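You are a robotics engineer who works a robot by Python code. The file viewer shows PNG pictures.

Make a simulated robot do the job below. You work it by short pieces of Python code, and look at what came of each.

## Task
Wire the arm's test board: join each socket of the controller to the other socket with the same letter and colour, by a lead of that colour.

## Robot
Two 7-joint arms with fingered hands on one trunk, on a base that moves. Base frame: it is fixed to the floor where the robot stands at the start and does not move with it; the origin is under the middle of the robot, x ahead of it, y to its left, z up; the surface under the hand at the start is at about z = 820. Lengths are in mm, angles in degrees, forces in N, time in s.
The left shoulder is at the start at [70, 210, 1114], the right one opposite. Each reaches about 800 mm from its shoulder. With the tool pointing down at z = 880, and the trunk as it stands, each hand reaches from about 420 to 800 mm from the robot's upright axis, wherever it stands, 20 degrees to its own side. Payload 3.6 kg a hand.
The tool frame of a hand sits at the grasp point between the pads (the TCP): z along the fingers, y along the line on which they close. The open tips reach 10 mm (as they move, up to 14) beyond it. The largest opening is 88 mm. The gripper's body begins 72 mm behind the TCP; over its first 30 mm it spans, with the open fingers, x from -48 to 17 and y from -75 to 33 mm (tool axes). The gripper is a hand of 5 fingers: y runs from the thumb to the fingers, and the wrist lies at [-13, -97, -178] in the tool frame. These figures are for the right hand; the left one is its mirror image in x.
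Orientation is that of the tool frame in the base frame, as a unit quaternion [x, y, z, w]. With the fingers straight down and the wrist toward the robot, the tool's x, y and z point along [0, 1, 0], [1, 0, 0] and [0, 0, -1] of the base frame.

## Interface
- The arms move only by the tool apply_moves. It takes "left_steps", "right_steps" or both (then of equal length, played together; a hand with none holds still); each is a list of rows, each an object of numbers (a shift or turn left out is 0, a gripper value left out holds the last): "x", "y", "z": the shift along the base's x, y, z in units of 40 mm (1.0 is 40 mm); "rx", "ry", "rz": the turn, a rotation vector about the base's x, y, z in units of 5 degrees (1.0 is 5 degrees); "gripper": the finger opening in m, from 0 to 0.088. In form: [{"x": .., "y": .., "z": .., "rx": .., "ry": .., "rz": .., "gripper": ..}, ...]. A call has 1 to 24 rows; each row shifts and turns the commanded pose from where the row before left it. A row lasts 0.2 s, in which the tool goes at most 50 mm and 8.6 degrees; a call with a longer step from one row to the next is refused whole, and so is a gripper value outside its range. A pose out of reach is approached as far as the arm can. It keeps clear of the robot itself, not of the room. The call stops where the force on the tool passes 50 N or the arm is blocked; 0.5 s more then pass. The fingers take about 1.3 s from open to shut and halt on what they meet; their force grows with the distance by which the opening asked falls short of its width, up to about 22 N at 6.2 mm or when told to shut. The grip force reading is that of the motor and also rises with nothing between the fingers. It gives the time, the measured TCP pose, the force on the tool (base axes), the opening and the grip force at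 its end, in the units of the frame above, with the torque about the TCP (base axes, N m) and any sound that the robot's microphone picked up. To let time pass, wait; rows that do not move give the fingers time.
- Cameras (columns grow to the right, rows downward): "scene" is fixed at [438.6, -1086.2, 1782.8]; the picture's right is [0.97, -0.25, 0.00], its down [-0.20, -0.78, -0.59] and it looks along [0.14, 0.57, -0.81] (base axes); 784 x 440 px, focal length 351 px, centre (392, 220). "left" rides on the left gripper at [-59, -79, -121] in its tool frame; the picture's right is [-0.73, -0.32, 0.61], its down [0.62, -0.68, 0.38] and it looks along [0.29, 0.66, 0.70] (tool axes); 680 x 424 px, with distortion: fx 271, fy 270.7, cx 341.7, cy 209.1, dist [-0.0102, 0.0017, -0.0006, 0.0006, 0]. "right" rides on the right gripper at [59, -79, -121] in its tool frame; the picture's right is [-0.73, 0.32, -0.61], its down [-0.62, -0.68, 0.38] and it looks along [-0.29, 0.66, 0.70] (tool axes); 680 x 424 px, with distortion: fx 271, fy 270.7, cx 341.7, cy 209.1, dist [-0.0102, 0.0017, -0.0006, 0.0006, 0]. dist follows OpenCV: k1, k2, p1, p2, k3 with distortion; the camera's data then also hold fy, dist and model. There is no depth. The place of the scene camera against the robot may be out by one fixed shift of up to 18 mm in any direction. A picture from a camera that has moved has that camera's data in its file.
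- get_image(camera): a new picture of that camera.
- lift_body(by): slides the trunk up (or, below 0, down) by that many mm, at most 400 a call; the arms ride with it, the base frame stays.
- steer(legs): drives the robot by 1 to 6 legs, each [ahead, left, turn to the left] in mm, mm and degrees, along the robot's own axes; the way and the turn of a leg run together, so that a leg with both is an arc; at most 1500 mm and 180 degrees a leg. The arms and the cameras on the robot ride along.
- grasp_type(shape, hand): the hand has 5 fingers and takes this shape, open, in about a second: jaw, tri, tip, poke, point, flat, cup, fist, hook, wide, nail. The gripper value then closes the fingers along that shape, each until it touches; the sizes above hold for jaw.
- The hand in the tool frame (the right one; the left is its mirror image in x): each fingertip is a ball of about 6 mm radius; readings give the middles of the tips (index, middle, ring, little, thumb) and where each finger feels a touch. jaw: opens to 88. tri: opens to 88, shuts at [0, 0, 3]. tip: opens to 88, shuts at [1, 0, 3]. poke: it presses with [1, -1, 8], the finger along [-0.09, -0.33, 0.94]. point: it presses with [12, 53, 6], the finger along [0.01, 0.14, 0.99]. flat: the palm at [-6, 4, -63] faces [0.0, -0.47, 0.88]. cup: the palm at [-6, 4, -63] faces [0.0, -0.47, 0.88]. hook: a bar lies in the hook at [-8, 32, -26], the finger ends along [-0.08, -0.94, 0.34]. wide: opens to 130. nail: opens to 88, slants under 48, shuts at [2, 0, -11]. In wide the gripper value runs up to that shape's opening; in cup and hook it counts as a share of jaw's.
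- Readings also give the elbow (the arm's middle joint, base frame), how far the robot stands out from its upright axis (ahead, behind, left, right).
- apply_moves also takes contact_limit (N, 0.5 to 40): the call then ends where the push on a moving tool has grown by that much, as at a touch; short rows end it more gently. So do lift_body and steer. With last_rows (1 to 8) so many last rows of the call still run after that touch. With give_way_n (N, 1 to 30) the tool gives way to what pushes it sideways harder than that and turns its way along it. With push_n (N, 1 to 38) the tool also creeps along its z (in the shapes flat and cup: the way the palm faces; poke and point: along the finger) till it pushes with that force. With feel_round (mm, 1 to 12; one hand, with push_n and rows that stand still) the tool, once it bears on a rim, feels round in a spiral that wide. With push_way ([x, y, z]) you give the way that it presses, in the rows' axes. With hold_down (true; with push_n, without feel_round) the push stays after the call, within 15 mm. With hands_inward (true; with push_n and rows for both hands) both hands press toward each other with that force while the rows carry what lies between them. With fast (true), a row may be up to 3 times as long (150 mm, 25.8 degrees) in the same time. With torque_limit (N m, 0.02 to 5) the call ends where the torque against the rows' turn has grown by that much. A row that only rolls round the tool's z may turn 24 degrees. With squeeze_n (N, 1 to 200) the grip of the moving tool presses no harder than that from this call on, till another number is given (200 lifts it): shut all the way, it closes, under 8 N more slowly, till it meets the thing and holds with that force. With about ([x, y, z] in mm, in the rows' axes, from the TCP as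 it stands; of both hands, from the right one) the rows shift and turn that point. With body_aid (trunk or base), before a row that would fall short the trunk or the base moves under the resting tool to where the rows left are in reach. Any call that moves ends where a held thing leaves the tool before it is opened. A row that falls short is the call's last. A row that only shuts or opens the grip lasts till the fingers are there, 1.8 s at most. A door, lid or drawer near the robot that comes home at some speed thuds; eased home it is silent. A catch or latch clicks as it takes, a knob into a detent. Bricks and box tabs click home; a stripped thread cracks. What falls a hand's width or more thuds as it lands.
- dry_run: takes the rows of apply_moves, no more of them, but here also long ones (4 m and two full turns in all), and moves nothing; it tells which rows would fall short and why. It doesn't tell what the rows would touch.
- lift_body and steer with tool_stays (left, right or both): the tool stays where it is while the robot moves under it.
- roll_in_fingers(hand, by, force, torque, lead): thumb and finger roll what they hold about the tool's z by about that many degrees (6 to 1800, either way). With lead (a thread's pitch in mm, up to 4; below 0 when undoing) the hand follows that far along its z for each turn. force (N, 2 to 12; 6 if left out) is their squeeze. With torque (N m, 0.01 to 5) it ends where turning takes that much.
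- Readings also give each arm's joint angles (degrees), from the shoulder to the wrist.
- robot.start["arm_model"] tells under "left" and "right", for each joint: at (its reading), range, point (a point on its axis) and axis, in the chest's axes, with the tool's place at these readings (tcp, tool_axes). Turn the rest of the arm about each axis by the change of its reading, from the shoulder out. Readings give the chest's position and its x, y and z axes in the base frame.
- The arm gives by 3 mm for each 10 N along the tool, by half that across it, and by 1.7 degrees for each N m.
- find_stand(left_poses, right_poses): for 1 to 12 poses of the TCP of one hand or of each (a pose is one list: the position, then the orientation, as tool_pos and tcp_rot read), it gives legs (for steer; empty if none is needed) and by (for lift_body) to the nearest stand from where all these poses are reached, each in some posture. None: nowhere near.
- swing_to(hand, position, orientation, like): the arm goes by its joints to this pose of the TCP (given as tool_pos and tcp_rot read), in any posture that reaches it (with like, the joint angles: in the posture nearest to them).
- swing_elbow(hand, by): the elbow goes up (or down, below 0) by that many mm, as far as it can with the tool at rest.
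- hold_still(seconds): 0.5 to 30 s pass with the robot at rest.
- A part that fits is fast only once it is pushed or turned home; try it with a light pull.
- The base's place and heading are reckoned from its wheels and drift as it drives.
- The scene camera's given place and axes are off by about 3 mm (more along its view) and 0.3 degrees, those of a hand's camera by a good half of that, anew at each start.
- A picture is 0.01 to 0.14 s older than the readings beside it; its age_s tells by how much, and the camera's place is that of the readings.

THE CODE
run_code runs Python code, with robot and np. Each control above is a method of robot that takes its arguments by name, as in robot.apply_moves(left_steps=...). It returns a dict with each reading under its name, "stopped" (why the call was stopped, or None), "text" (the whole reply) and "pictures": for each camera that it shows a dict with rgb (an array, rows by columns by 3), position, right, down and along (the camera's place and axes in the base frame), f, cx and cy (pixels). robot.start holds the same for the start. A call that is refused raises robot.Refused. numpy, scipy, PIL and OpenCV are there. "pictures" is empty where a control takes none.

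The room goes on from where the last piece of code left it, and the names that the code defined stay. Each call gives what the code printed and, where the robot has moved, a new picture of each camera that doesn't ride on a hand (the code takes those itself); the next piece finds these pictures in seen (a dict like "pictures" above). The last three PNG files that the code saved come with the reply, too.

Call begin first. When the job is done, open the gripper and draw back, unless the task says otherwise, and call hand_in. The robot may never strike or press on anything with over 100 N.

Request:
begin()

```text
The code runs in /workdir/runs/start0.
time: 0.0
left_tool_pos: [568.5, 24.0, 1202.6]
left_tcp_rot: [0.707, 0.707, 0.0, -0.001]
left_ft_force: [0.7, 0.5, 0.4]
left_ft_torque: [0.02, 0.0, 0.0]
left_gripper_width: 87.3
left_finger_force: 0.0
left_shape: jaw
left_fingertips: [[-5.1, 48.5, 1.8], [9.0, 49.8, 3.3], [22.7, 50.4, 0.1], [35.4, 48.3, -16.0], [0.0, -50.5, 1.7]]
left_joint angles: [131.4, 15.8, -101.8, 74.8, 96.9, -80.8, 58.0]
left_elbow: [300.3, 269.2, 1311.1]
right_tool_pos: [396.8, -315.4, 1109.6]
right_tcp_rot: [0.707, 0.707, -0.001, -0.002]
right_ft_force: [0.3, -1.2, 0.7]
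right_ft_torque: [0.01, -0.01, 0.02]
right_gripper_width: 87.5
right_finger_force: 0.0
right_shape: jaw
right_fingertips: [[4.6, 48.2, 1.5], [-8.4, 50.1, 3.1], [-22.9, 50.2, -0.1], [-36.0, 48.1, -16.1], [0.2, -49.9, 1.4]]
right_joint angles: [15.7, 109.6, 13.1, 129.3, 98.6, -71.4, 43.8]
right_elbow: [66.7, -493.3, 1225.0]
trunk travel left (down, up): [-650.0, 290.0]
robot x, y, heading: [-0.0, -2.4, 0.2]
stands out: [632.0, 267.0, 336.0, 575.0]
chest position: [2.3, -1.3, 1114.0]
chest axes: [[1.0, 0.0, -0.0022], [0.0, 1.0, 0.0012], [0.0022, -0.0012, 1.0]]
at 0 s; pictures: scene
```

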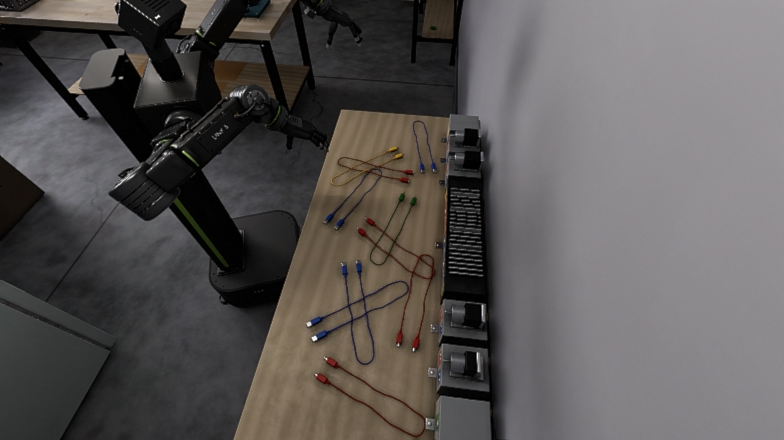

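```python
from PIL import Image
import numpy as np
print(robot.start.keys())
print(robot.start["arm_model"])
def save(p,name,s=1):
    im=Image.fromarray(p['rgb'])
    if s!=1: im=im.resize((int(im.width*s),int(im.height*s)),Image.LANCZOS)
    im.save(name)
for c in ['scene','left','right']:
    r=robot.get_image(camera=c)
    p=r['pictures'][c]
    print(c,{k:v for k,v in p.items() if k!='rgb'})
    save(p,c+'.png',2)
print(r['text'])
```

```text
dict_keys(['stopped', 'text', 'time', 'left_tool_pos', 'left_tcp_rot', 'left_ft_force', 'left_ft_torque', 'left_gripper_width', 'left_finger_force', 'left_shape', 'left_fingertips', 'left_joint angles', 'left_elbow', 'right_tool_pos', 'right_tcp_rot', 'right_ft_force', 'right_ft_torque', 'right_gripper_width', 'right_finger_force', 'right_shape', 'right_fingertips', 'right_joint angles', 'right_elbow', 'trunk travel left (down, up)', 'robot x, y, heading', 'stands out', 'chest position', 'chest axes', 'pictures', 'arm_model'])
{'left': {'at': [131.36, 15.82, -101.82, 74.83, 96.86, -80.84, 58.03], 'range': [[-66.0, 170.0], [-23.0, 147.0], [-147.0, 147.0], [2.0, 144.0], [-164.0, 164.0], [-81.0, 81.0], [-172.0, 172.0]], 'point': [[67.5, 143.7, 0.1], [67.5, 211.6, 0.0], [133.9, 236.8, 58.7], [298.4, 268.1, 196.2], [363.9, 204.9, 231.6], [465.4, 39.1, 269.3], [498.6, 39.1, 225.5]], 'axis': [[0.0, -1.0, 0.0012], [-0.6625, 0.0009, 0.7491], [-0.7207, -0.2734, -0.6371], [0.6066, 0.1962, -0.7704], [-0.5126, 0.8373, -0.1903], [-0.6758, -0.5301, -0.5121], [-0.6045, 0.0011, 0.7966]], 'slides': [False, False, False, False, False, False, False], 'tcp': [562.8, 26.3, 91.9], 'tool_axes': [[0.0, 1.0, -0.0014], [1.0, 0.0, 0.0034], [0.0034, -0.0014, -1.0]]}, 'right': {'at': [15.66, 109.61, 13.05, 129.32, 98.62, -71.36, 43.77], 'range': [[-66.0, 170.0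], [-23.0, 147.0], [-147.0, 147.0], [2.0, 144.0], [-164.0, 164.0], [-81.0, 81.0], [-172.0, 172.0]], 'point': [[67.5, -141.0, 0.5], [67.5, -208.9, 0.5], [59.1, -295.6, 30.4], [65.1, -495.6, 113.7], [148.1, -454.3, 144.3], [294.3, -324.4, 175.6], [327.6, -324.5, 131.8]], 'axis': [[0.0, -1.0, 0.0012], [-0.9623, -0.0003, -0.272], [-0.0913, -0.9416, 0.3241], [-0.4669, 0.328, 0.8212], [0.7383, 0.6557, 0.1579], [0.5511, -0.7215, 0.4191], [0.6044, -0.0011, -0.7967]], 'slides': [False, False, False, False, False, False, False], 'tcp': [391.8, -312.1, -1.9], 'tool_axes': [[0.0, 1.0, -0.0013], [1.0, 0.0, 0.0032], [0.0032, -0.0013, -1.0]]}}
scene {'position': array([  438.6, -1086.2,  1782.8]), 'right': array([ 0.9694, -0.2457,  0.    ]), 'down': array([-0.1986, -0.7838, -0.5884]), 'along': array([ 0.1446,  0.5704, -0.8086]), 'f': 351.1, 'cx': 392.0, 'cy': 220.0, 'age_s': 0.034}
left {'position': array([ 490.4,  -35.6, 1325.5]), 'right': array([-0.3237, -0.725 , -0.6079]), 'down': array([-0.6819,  0.6242, -0.3814]), 'along': array([ 0.656 ,  0.2911, -0.6964]), 'f': 271.0, 'cx': 341.7, 'cy': 209.1, 'fy': 270.7, 'dist': array([-0.0102,  0.0017, -0.0006,  0.0006,  0.    ]), 'model': 'radial', 'age_s': 0.032}
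right {'position': array([ 317.6, -255.1, 1230.1]), 'right': array([ 0.3238, -0.7265,  0.6062]), 'down': array([-0.6831, -0.6229, -0.3815]), 'along': array([ 0.6546, -0.2906, -0.6978]), 'f': 271.0, 'cx': 341.7, 'cy': 209.1, 'fy': 270.7, 'dist': array([-0.0102,  0.0017, -0.0006,  0.0006,  0.    ]), 'model': 'radial', 'age_s': 0.033}
taken
at 0 s; pictures: scene.png, left.png, right.png
```

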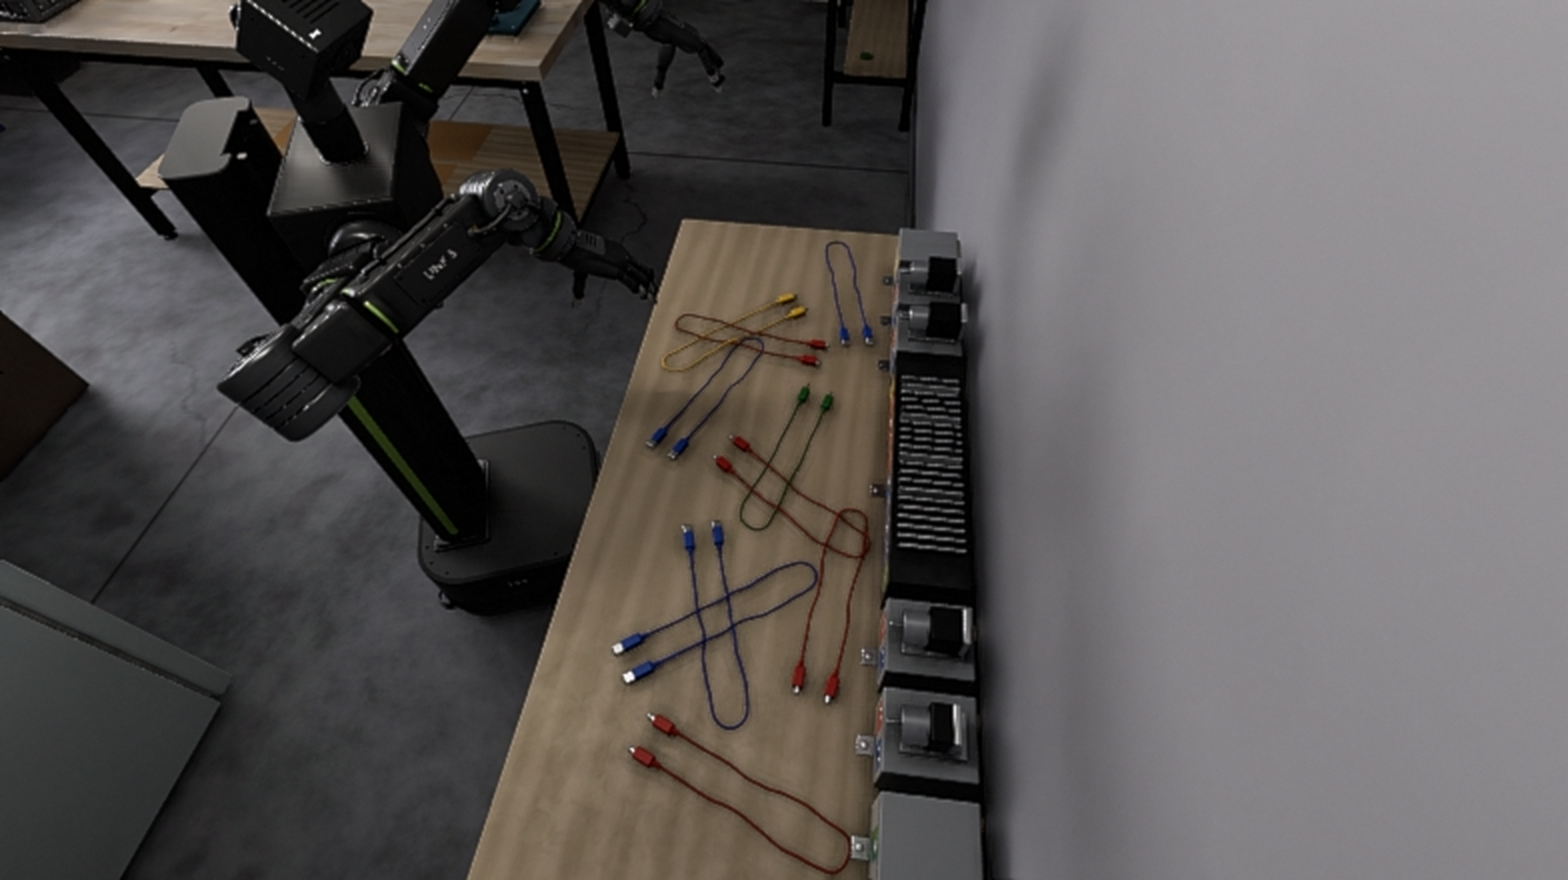

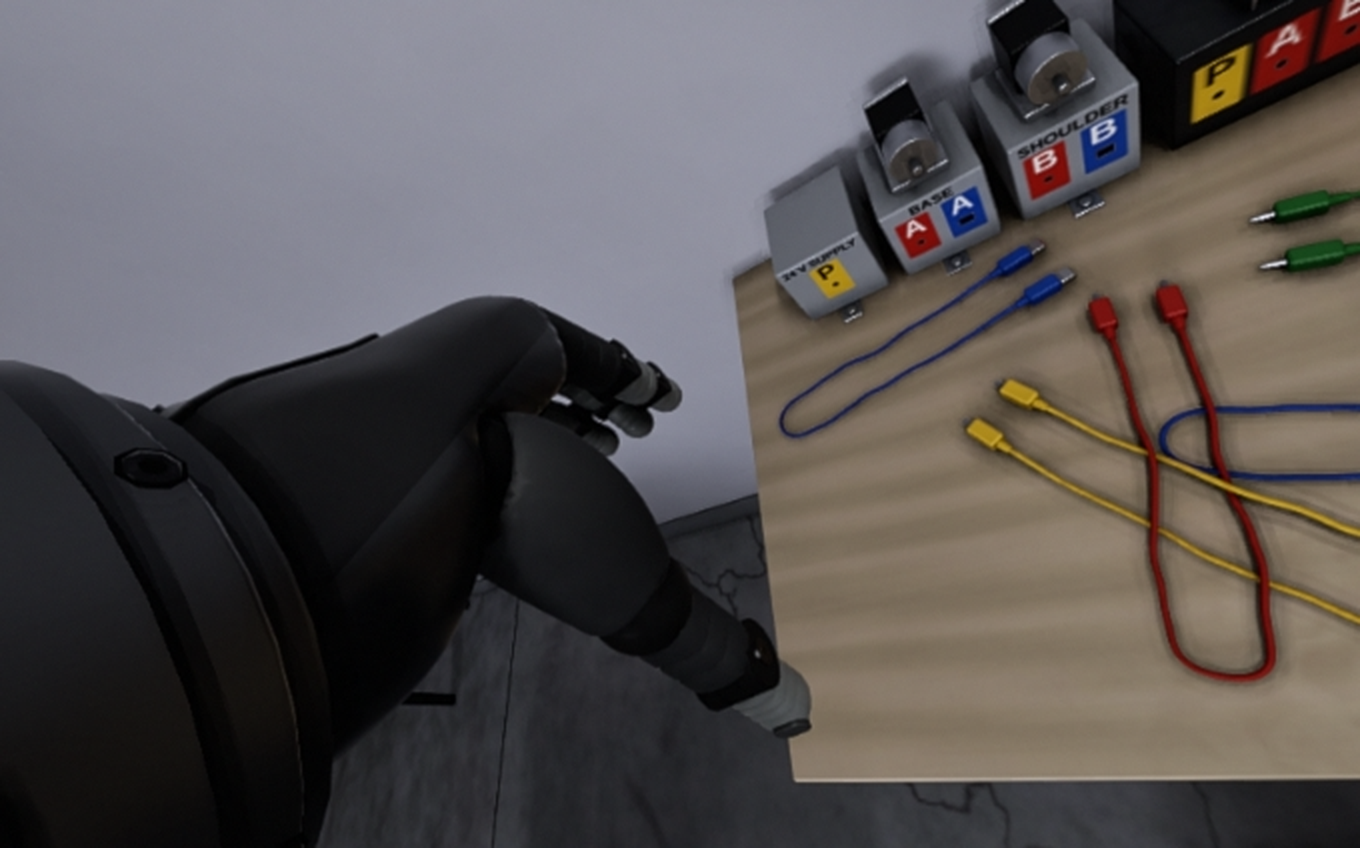

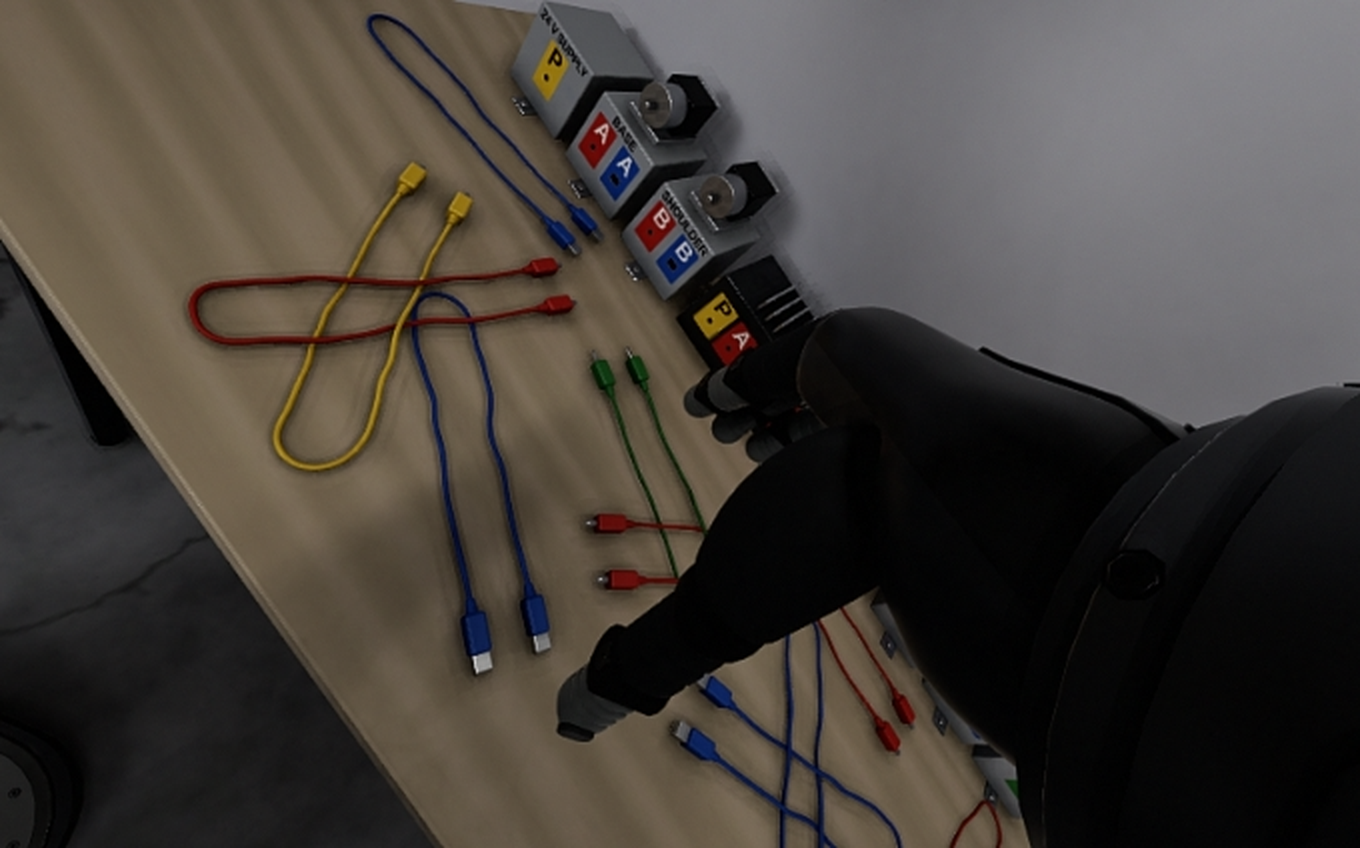

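```python
import time, cv2
from scipy.spatial.transform import Rotation as Rot
lib = r'''
import numpy as np, cv2, time
from PIL import Image, ImageDraw
from scipy.spatial.transform import Rotation as Rot
def camR(p): 
    M=np.array([p['right'],p['down'],p['along']],float)
    u,s,vt=np.linalg.svd(M); return u@vt
def proj(p,X):
    X=np.asarray(X,float); sh=X.shape[:-1]; X=X.reshape(-1,3)
    c=(X-p['position'])@camR(p).T
    z=np.where(c[:,2]>1e-3,c[:,2],np.nan)
    x=c[:,0]/z; y=c[:,1]/z
    if 'dist' in p:
        k1,k2,p1,p2,k3=p['dist']; r2=x*x+y*y
        g=1+k1*r2+k2*r2*r2+k3*r2**3
        x,y=x*g+2*p1*x*y+p2*(r2+2*x*x), y*g+p1*(r2+2*y*y)+2*p2*x*y
    return np.stack([p['f']*x+p['cx'],p.get('fy',p['f'])*y+p['cy']],-1).reshape(*sh,2)
def ray(p,uv):
    uv=np.asarray(uv,float).reshape(-1,2)
    K=np.array([[p['f'],0,p['cx']],[0,p.get('fy',p['f']),p['cy']],[0,0,1]])
    n=cv2.undistortPoints(uv.reshape(-1,1,2),K,np.asarray(p.get('dist',np.zeros(5)),float)).reshape(-1,2)
    d=np.c_[n,np.ones(len(n))]@camR(p)
    return d/np.linalg.norm(d,axis=1,keepdims=True)
def onplane(p,uv,ax,val):
    d=ray(p,uv); o=p['position']
    t=(val-o[ax])/d[:,ax]
    return (o+d*t[:,None]).squeeze()
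def tri(obs):
    A=np.zeros((3,3)); b=np.zeros(3)
    for p,uv in obs:
        d=ray(p,uv)[0]; M=np.eye(3)-np.outer(d,d); A+=M; b+=M@p['position']
    X=np.linalg.solve(A,b)
    return X,[np.round(proj(p,X)-uv,1) for p,uv in obs]
def ortho(p,o,eu,ev,w,h,s):
    # pixel (i,j) <-> o+eu*i/s+ev*j/s
    I,J=np.meshgrid(np.arange(int(w*s)),np.arange(int(h*s)))
    X=np.asarray(o,float)+I[...,None]/s*np.asarray(eu,float)+J[...,None]/s*np.asarray(ev,float)
    uv=np.nan_to_num(proj(p,X),nan=-100).astype(np.float32)
    return cv2.remap(p['rgb'],uv[...,0],uv[...,1],cv2.INTER_CUBIC)
def gam(im,g=0.7):
    return (255*(im/255.)**g).astype(np.uint8)
def topview(p,x0,x1,y0,y1,s,z=822,step=50,g=0.75,grid=True):
    # up = +x, right = -y
    im=gam(ortho(p,[x1,y1,z],[0,-1,0],[-1,0,0],y1-y0,x1-x0,s),g)
    im=np.ascontiguousarray(im)
    for x in np.arange(np.ceil(x0/step)*step,x1,step):
        j=int(round((x1-x)*s)); cv2.line(im,(0,j),(8,j),(255,255,255),1); cv2.putText(im,str(int(x)),(9,j+4),0,0.4,(255,255,255),1)
        for y in np.arange(np.ceil(y0/step)*step,y1,step):
            i=int(round((y1-y)*s))
            if grid: cv2.drawMarker(im,(i,j),(255,255,255),cv2.MARKER_CROSS,5,1)
    for y in np.arange(np.ceil(y0/step)*step,y1,step):
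        i=int(round((y1-y)*s)); cv2.line(im,(i,0),(i,8),(255,255,255),1); cv2.putText(im,str(int(y)),(i-15,20),0,0.4,(255,255,255),1)
    return im
def frontview(p,x,y0,y1,z0,z1,s,step=20,g=0.75,grid=True):
    im=gam(ortho(p,[x,y1,z1],[0,-1,0],[0,0,-1],y1-y0,z1-z0,s),g)
    im=np.ascontiguousarray(im)
    for z in np.arange(np.ceil(z0/step)*step,z1,step):
        j=int(round((z1-z)*s)); cv2.line(im,(0,j),(8,j),(255,255,255),1); cv2.putText(im,str(int(z)),(9,j+4),0,0.4,(255,255,255),1)
        for y in np.arange(np.ceil(y0/step)*step,y1,step):
            i=int(round((y1-y)*s))
            if grid: cv2.drawMarker(im,(i,j),(255,255,255),cv2.MARKER_CROSS,5,1)
    for y in np.arange(np.ceil(y0/step)*step,y1,step):
        i=int(round((y1-y)*s)); cv2.line(im,(i,0),(i,8),(255,255,255),1); cv2.putText(im,str(int(y)),(i-15,20),0,0.4,(255,255,255),1)
    return im
def sv(im,name): Image.fromarray(im).save(name)
def save(p,name,s=2,g=0.8):
    im=Image.fromarray(gam(p['rgb'],g))
    if s!=1: im=im.resize((int(im.width*s),int(im.height*s)),Image.LANCZOS)
    im.save(name)
def crop(p,u,v,w,h,s,g=0.7,step=20):
    u0=int(round(u-w/2)); v0=int(round(v-h/2))
    I,J=np.meshgrid(np.arange(int(w*s)),np.arange(int(h*s)))
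    im=cv2.remap(p['rgb'],(u0+I/s).astype(np.float32),(v0+J/s).astype(np.float32),cv2.INTER_CUBIC)
    im=np.ascontiguousarray(gam(im,g))
    for uu in range(int(np.ceil(u0/step)*step),u0+w,step):
        i=int((uu-u0)*s); cv2.line(im,(i,0),(i,8),(0,255,255),1); cv2.putText(im,str(uu),(i-12,20),0,0.4,(0,255,255),1)
    for vv in range(int(np.ceil(v0/step)*step),v0+h,step):
        j=int((vv-v0)*s); cv2.line(im,(0,j),(8,j),(0,255,255),1); cv2.putText(im,str(vv),(9,j+4),0,0.4,(0,255,255),1)
    return im,(u0,v0,s)
'''
open('lib.py','w').write(lib); exec(lib)
np.set_printoptions(precision=2,suppress=True,linewidth=160)
def pic(c): return robot.get_image(camera=c)['pictures'][c]
S0=pic('scene');L0=pic('left');R0=pic('right')
sv(topview(S0,250,950,-1100,100,1.3),'a.png')
sv(topview(L0,250,950,-600,100,1.6),'b.png')
sv(topview(R0,250,950,-900,100,1.5),'c.png')
```

```text
at 0 s; pictures: a.png, b.png, c.png
```

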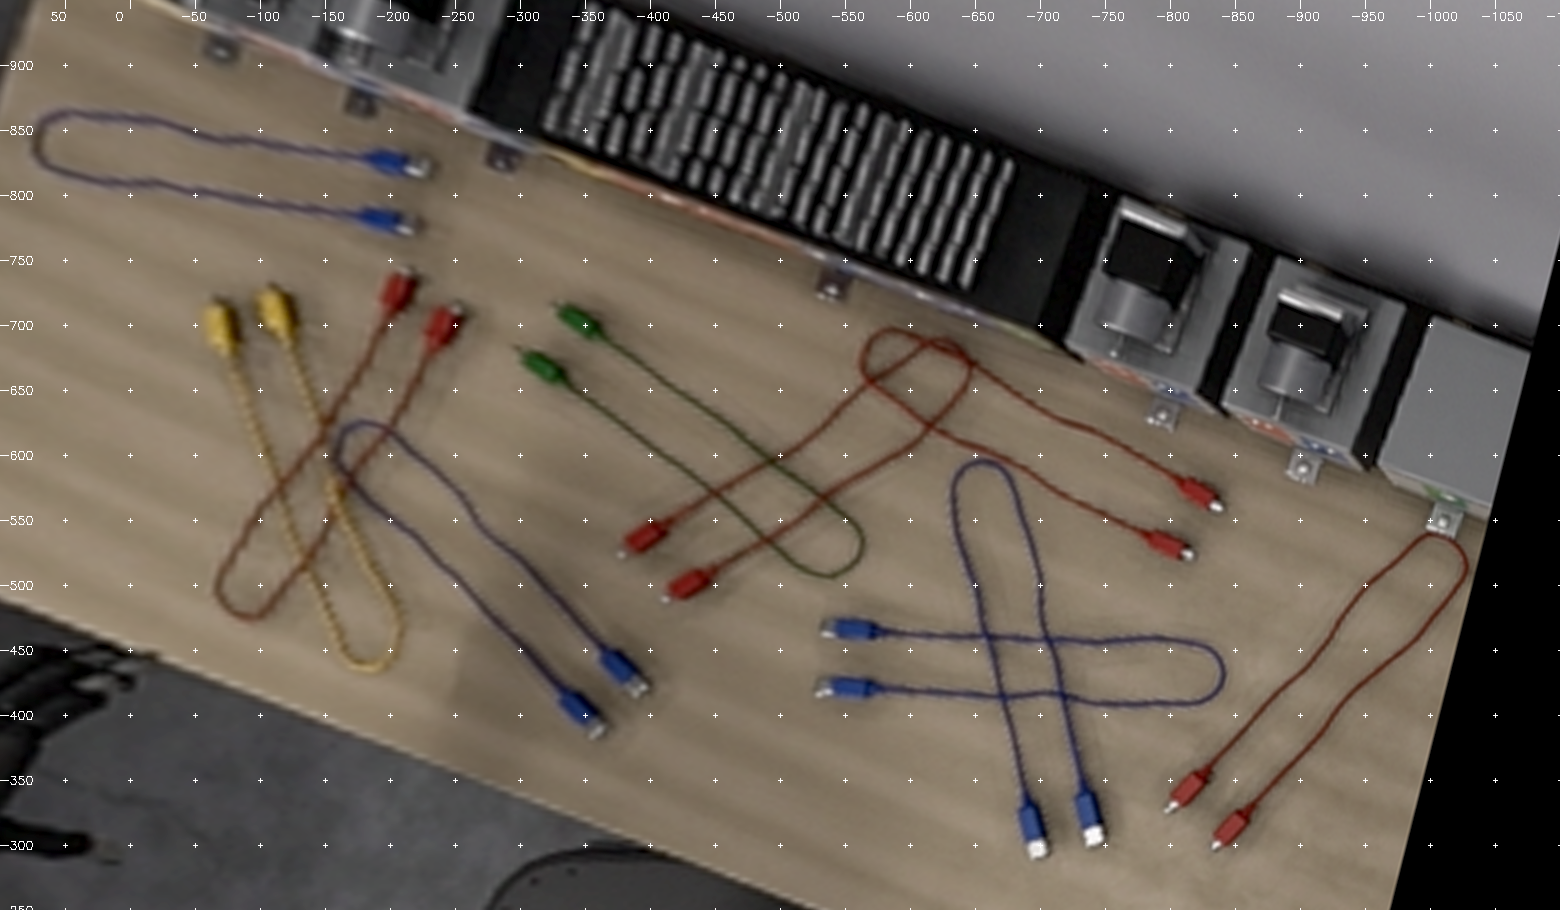

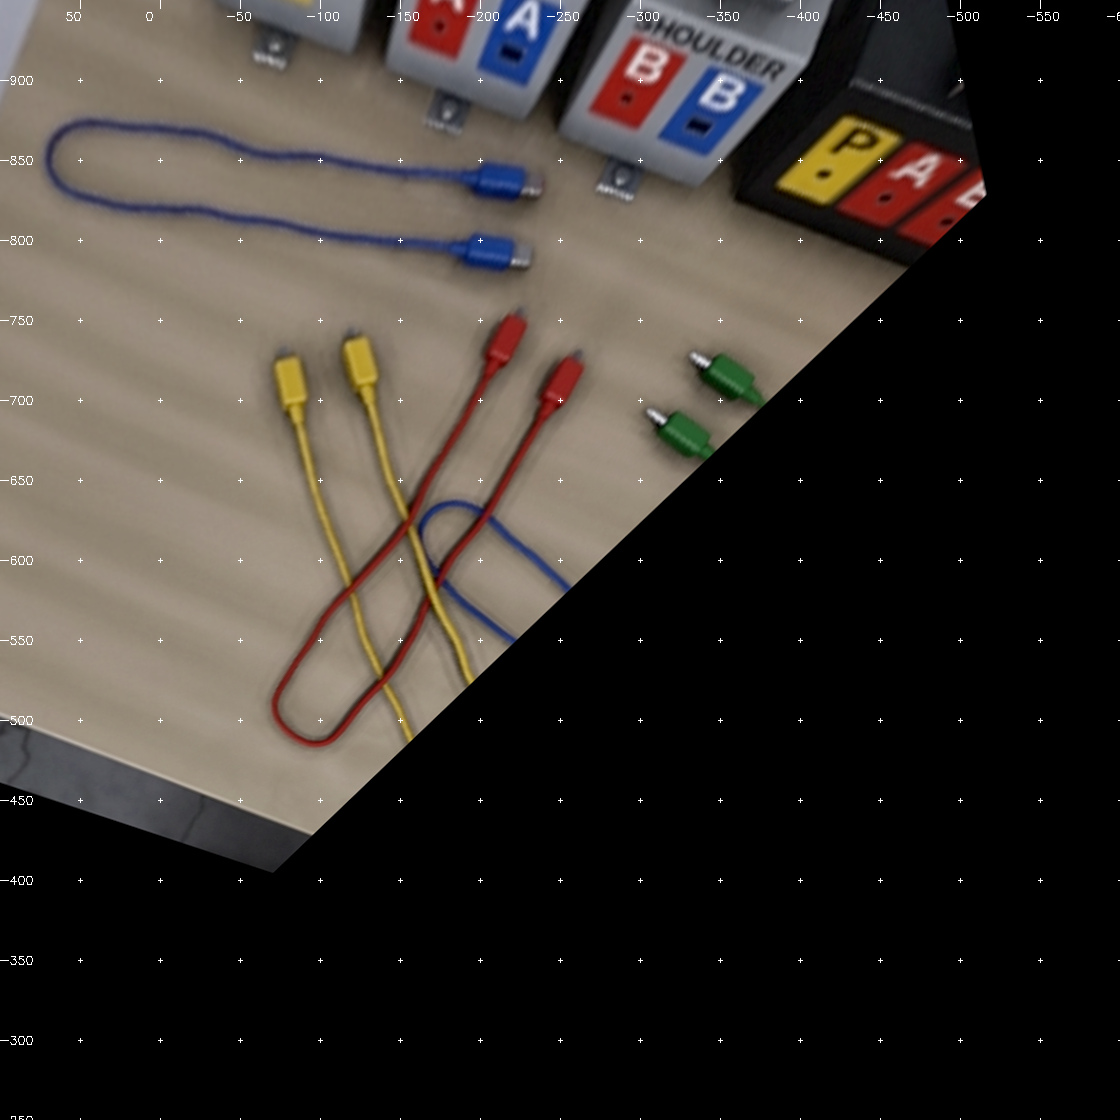

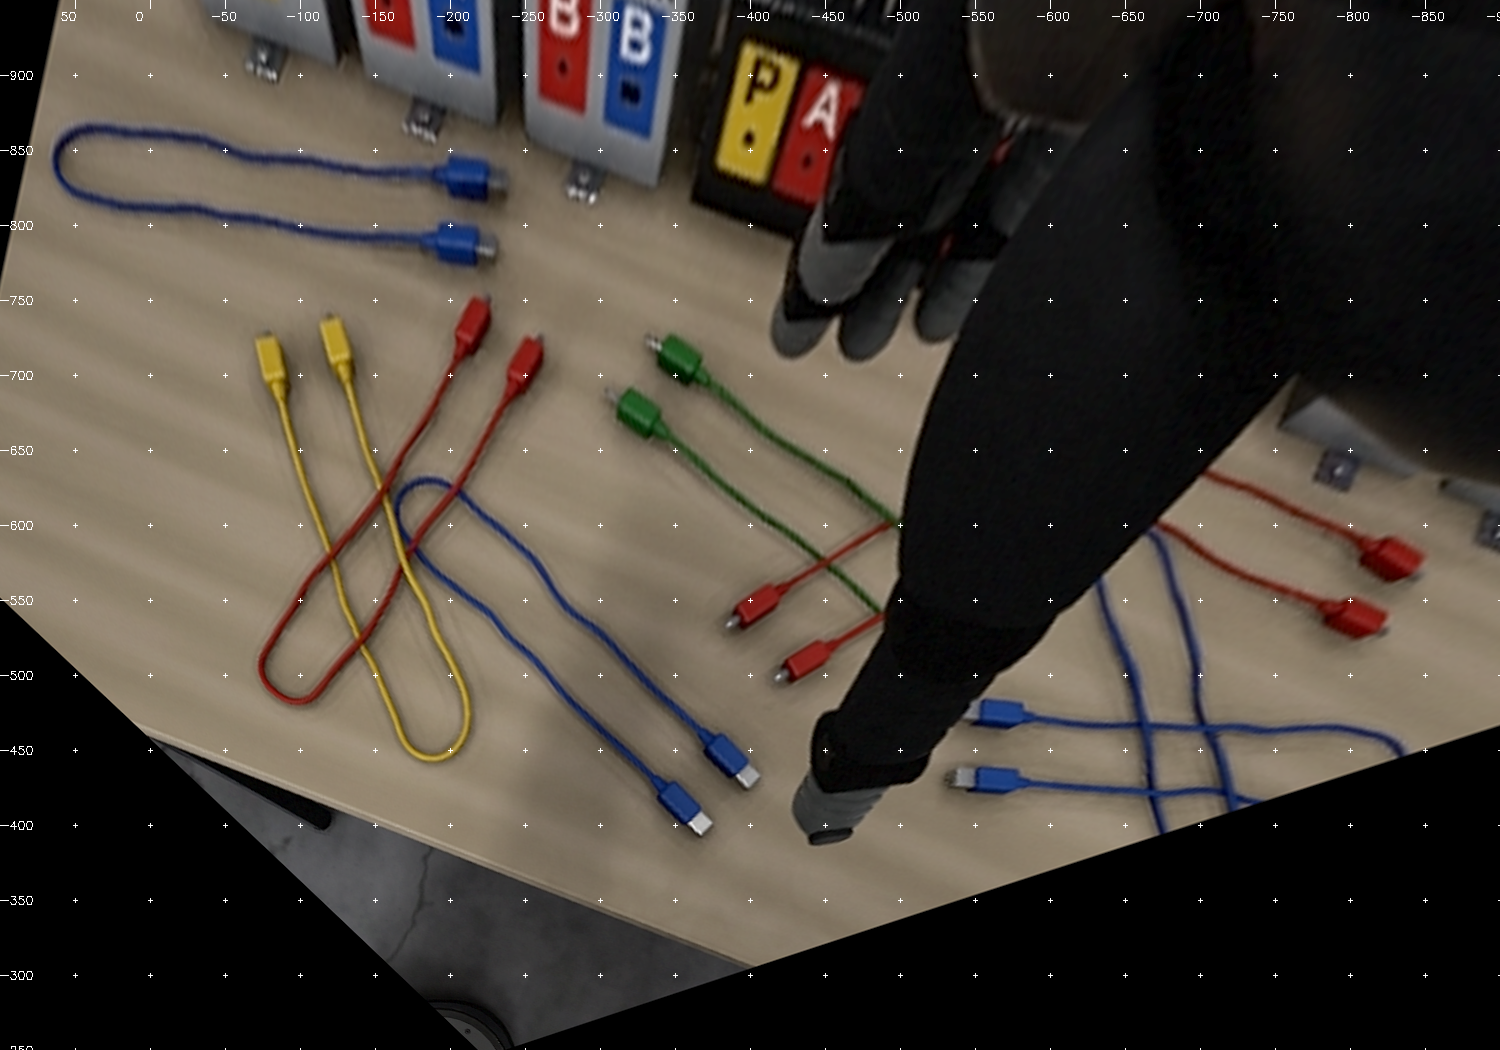

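```python
for sh in ['tri','tip','nail']:
    r=robot.grasp_type(shape=sh,hand='right')
    print(sh,r['right_fingertips'],r['right_gripper_width'])
    for g in [0.04,0.025,0.014]:
        r=robot.apply_moves(right_steps=[{'gripper':g}])
        print('   ',g,r['right_fingertips'],r['right_gripper_width'])
    globals()['P_'+sh]=pic('right')
print(r['text'])
sv(np.vstack([np.hstack([gam(P_tri['rgb'],.6),gam(P_tip['rgb'],.6)]),np.hstack([gam(P_nail['rgb'],.6),gam(R0['rgb'],.6)])]),'a.png')
im,_=crop(L0,530,90,300,180,5); sv(im,'b.png')
im,_=crop(R0,320,100,180,200,5); sv(im,'c.png')
```

```text
tri [[7.1, 49.0, 1.7], [-6.9, 49.9, 3.0], [-20.6, -7.2, -42.4], [-31.3, -6.6, -46.7], [0.2, -49.9, 1.4]] 86.2
    0.04 [[6.7, 26.3, 3.2], [-7.1, 26.2, 3.3], [-20.9, -6.6, -45.5], [-30.1, -6.0, -51.5], [0.8, -25.5, 2.7]] 39.9
    0.025 [[7.3, 17.7, 3.9], [-6.8, 17.6, 3.4], [-20.9, -6.6, -45.5], [-30.2, -7.2, -51.6], [0.0, -18.6, 1.2]] 24.8
    0.014 [[8.1, 12.3, 3.5], [-6.4, 12.4, 2.4], [-20.5, -6.1, -46.8], [-31.2, -7.2, -52.3], [-0.4, -13.1, 1.1]] 13.7
tip [[1.4, 48.6, 2.0], [-8.1, -3.2, -37.7], [-20.5, -6.1, -46.8], [-31.2, -7.2, -52.3], [0.4, -49.2, 2.0]] 83.7
    0.04 [[-0.1, 26.9, 4.0], [-6.9, -2.8, -39.7], [-20.4, -6.1, -46.6], [-29.6, -7.1, -51.8], [0.2, -25.2, 2.8]] 37.2
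    0.025 [[0.5, 18.4, 3.6], [-6.9, -2.8, -39.7], [-20.4, -6.1, -46.6], [-30.9, -7.4, -51.2], [0.8, -18.9, 2.7]] 23.7
    0.014 [[0.4, 11.7, 2.7], [-6.7, -2.6, -38.6], [-20.4, -6.1, -46.6], [-31.3, -6.9, -52.1], [0.6, -12.4, 3.5]] 12.1
nail [[-0.1, 47.9, 2.4], [-6.7, -2.6, -38.6], [-20.4, -6.1, -46.6], [-31.3, -6.9, -52.1], [-0.5, -50.1, 1.5]] 78.3
    0.04 [[1.0, 25.4, -11.3], [-6.7, -2.6, -38.6], [-20.4, -6.1, -46.6], [-31.3, -6.9, -52.1], [0.5, -27.3, -11.0]] 40.2
    0.025 [[2.1, 18.0, -11.2], [-6.7, -2.6, -38.6], [-21.1, -5.6, -46.6], [-30.5, -7.7, -52.2], [1.9, -19.0, -12.4]] 25.6
    0.014 [[2.5, 12.8, -11.4], [-6.7, -2.6, -38.6], [-21.1, -5.6, -46.6], [-30.8, -6.8, -51.9], [1.0, -13.8, -12.4]] 14.6
time: 16.1
left_tool_pos: [568.2, 24.2, 1202.9]
left_tcp_rot: [0.707, 0.707, 0.0, -0.001]
left_ft_force: [0.2, 0.5, -0.8]
left_mean force: [0.15, -0.16, 0.09]
left_ft_torque: [-0.01, -0.01, 0.01]
left_gripper_width: 87.3
left_finger_force: 0.0
left_shape: jaw
left_fingertips: [[-5.1, 48.5, 1.8], [9.0, 49.8, 3.3], [22.7, 50.4, 0.1], [35.4, 48.3, -16.0], [0.0, -50.5, 1.7]]
left_joint angles: [131.4, 15.8, -101.8, 74.8, 96.9, -81.0, 58.0]
left_elbow: [300.8, 265.5, 1309.5]
right_tool_pos: [395.6, -313.9, 1110.3]
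right_tcp_rot: [0.707, 0.707, -0.001, -0.002]
right_ft_force: [-0.1, 0.3, 0.3]
right_mean force: [0.26, -0.1, 0.01]
right_ft_torque: [0.03, -0.02, 0.0]
right_gripper_width: 14.6
right_finger_force: 0.0
right_shape: nail
right_fingertips: [[2.5, 12.8, -11.4], [-6.7, -2.6, -38.6], [-21.1, -5.6, -46.6], [-30.8, -6.8, -51.9], [1.0, -13.8, -12.4]]
right_joint angles: [15.7, 109.7, 13.2, 129.5, 98.8, -71.4, 44.0]
right_elbow: [69.6, -497.3, 1228.4]
right joints allow a turn about the tool's z of: [70.0, -90.0]
trunk travel left (down, up): [-650.0, 290.0]
robot x, y, heading: [-0.0, -2.4, 0.2]
stands out: [632.0, 267.0, 336.0, 575.0]
chest position: [2.2, -1.3, 1114.0]
chest axes: [[1.0, 0.0, -0.0022], [0.0, 1.0, 0.0012], [0.0022, -0.0012, 1.0]]
at 16 s; pictures: scene, a.png, b.png, c.png
```

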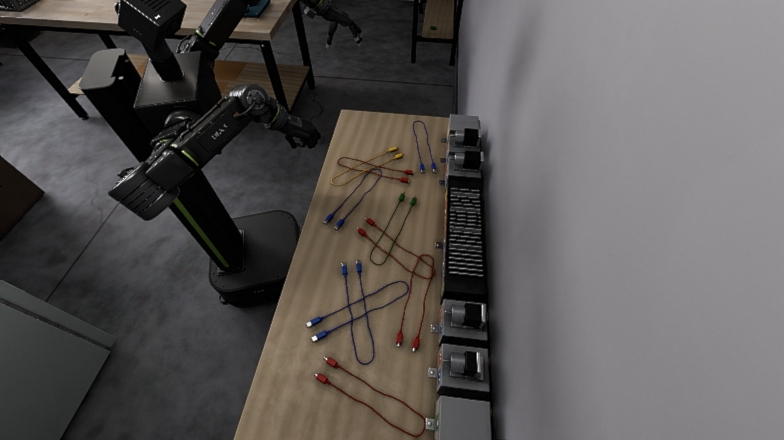

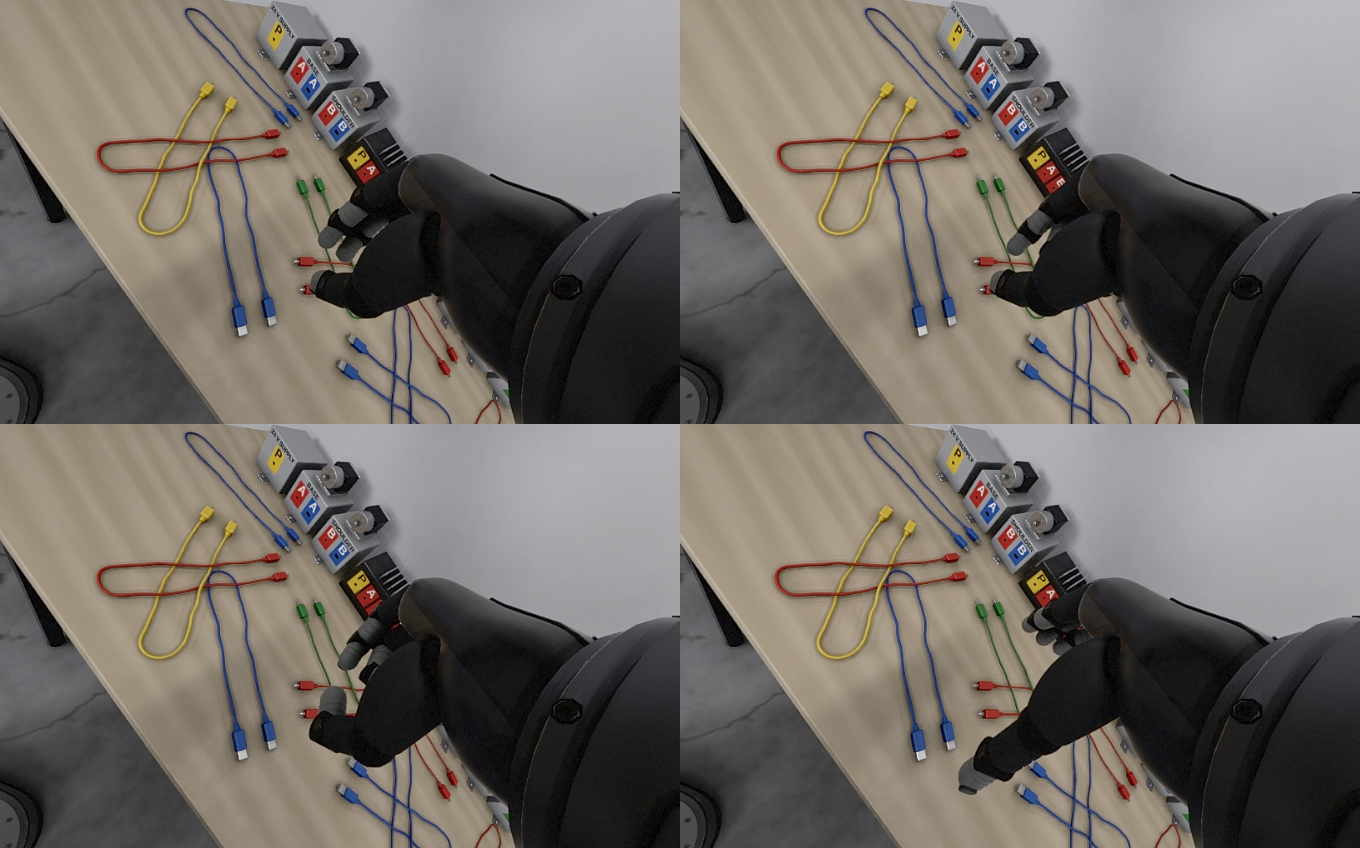

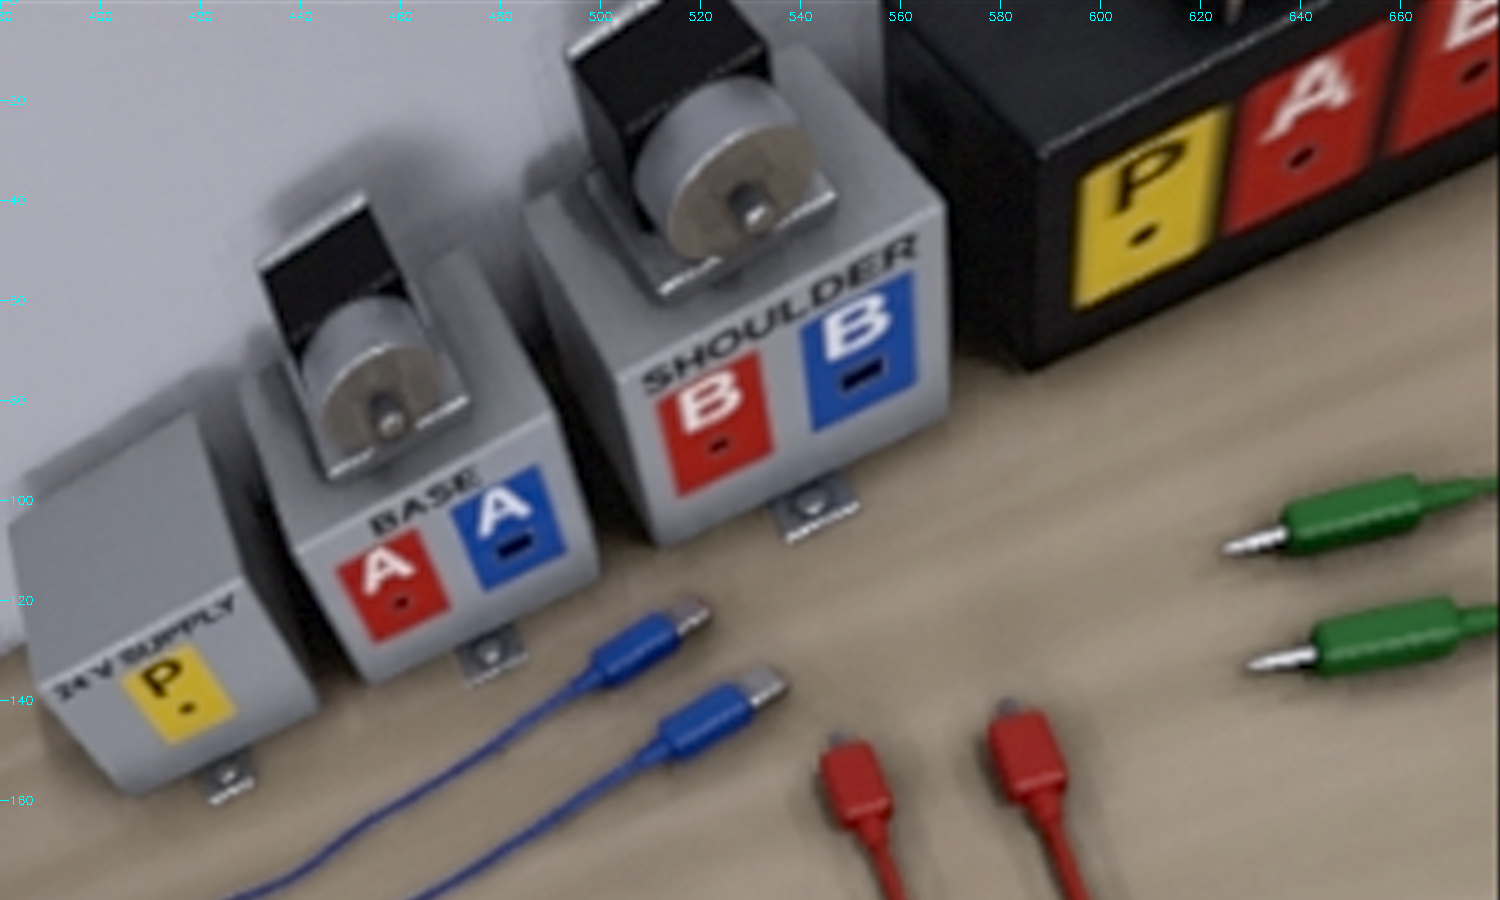

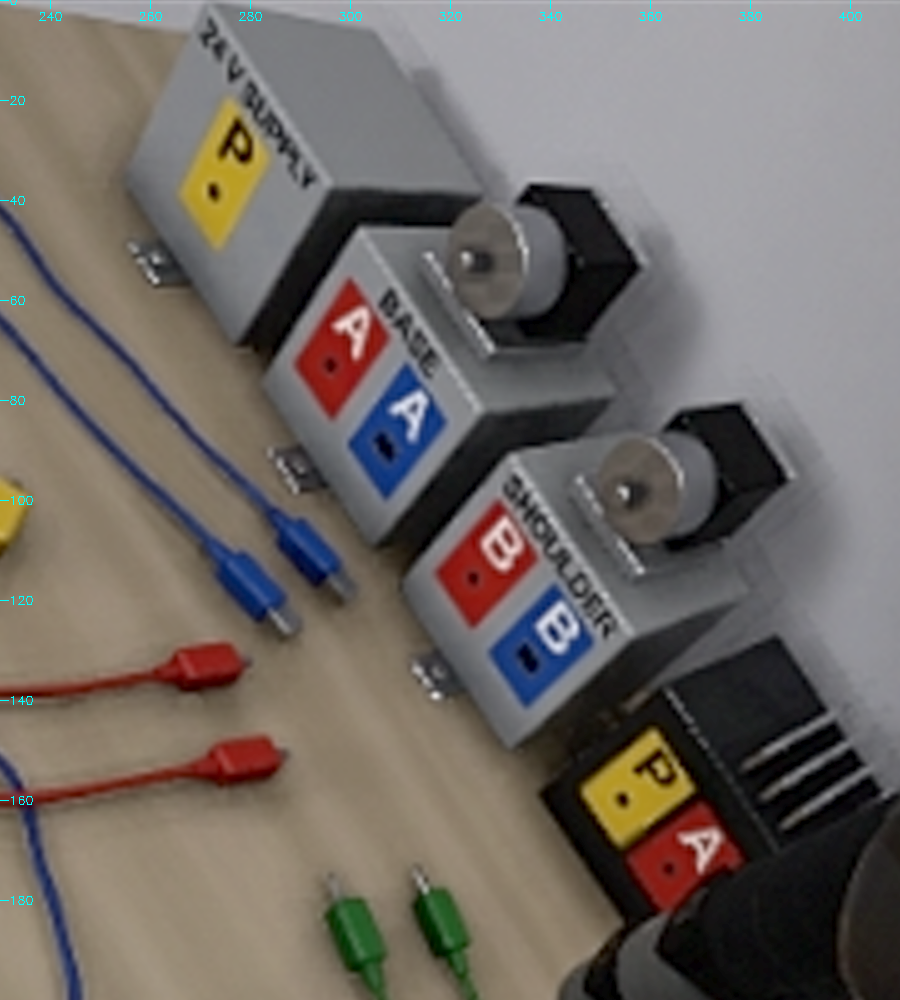

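```python
def Lp(i,j): return (380+i/5,0+j/5)
def Rp(i,j): return (230+i/5,0+j/5)
pts={'P':((187,708),(213,190)),'rA':((400,602),(330,364)),'bA':((514,545),(385,446)),'rB':((720,445),(473,578)),'bB':((861,373),(528,659)),'cP':((1143,234),(622,798)),'cA':((1301,157),(669,867)),
'shBL':((662,548),(403,587)),'shBR':((950,413),(510,748)),'shTL':((617,377),(510,457)),'shTR':((945,205),(632,640)),'cTL':((1042,157),(665,690)),'cBL':((1030,373),(540,795)),'shaft':((755,213),(625,493)),'gtip':((1250,665),(330,877))}
for k,(a,b) in pts.items():
    X,e=tri([(L0,Lp(*a)),(R0,Rp(*b))]); print(k,X,e)
```

```text
P [940.37 -75.99 852.4 ] [array([-0. ,  0.6]), array([ 0.6, -0. ])]
rA [ 905.94 -164.8   852.69] [array([-0. ,  0.7]), array([ 0.6, -0.1])]
bA [ 889.57 -206.86  852.91] [array([-0.1,  0.8]), array([ 0.7, -0.1])]
rB [ 862.44 -274.38  853.18] [array([-0.1,  0.9]), array([ 0.6, -0.1])]
bB [ 847.09 -316.56  853.05] [array([-0.2,  1.1]), array([ 0.7, -0.1])]
cP [ 817.68 -388.54  854.44] [array([-0.3,  1.2]), array([ 0.7, -0.1])]
cA [ 803.75 -424.5   854.42] [array([-0.3,  1. ]), array([ 0.6, -0.1])]
shBL [ 874.34 -252.54  811.75] [array([-0. ,  0.1]), array([ 0.1, -0. ])]
shBR [ 836.32 -339.14  815.44] [array([-0.1,  0.6]), array([ 0.4, -0.1])]
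shTL [ 875.31 -252.47  903.79] [array([-0.1,  1.3]), array([ 1. , -0.2])]
shTR [ 838.71 -341.33  904.82] [array([-0.3,  1.5]), array([ 0.9, -0.2])]
cTL [ 830.52 -365.62  903.2 ] [array([-0.2,  1. ]), array([ 0.6, -0.1])]
cBL [ 832.01 -365.21  810.28] [array([-0.1,  0.7]), array([ 0.4, -0.1])]
shaft [ 858.71 -296.76  939.5 ] [array([-0.2,  1. ]), array([ 0.7, -0.1])]
gtip [ 694.9  -305.75  817.27] [array([-0.2,  1. ]), array([ 0.7, -0.1])]
at 16 s; pictures: none, as the robot has not moved
```

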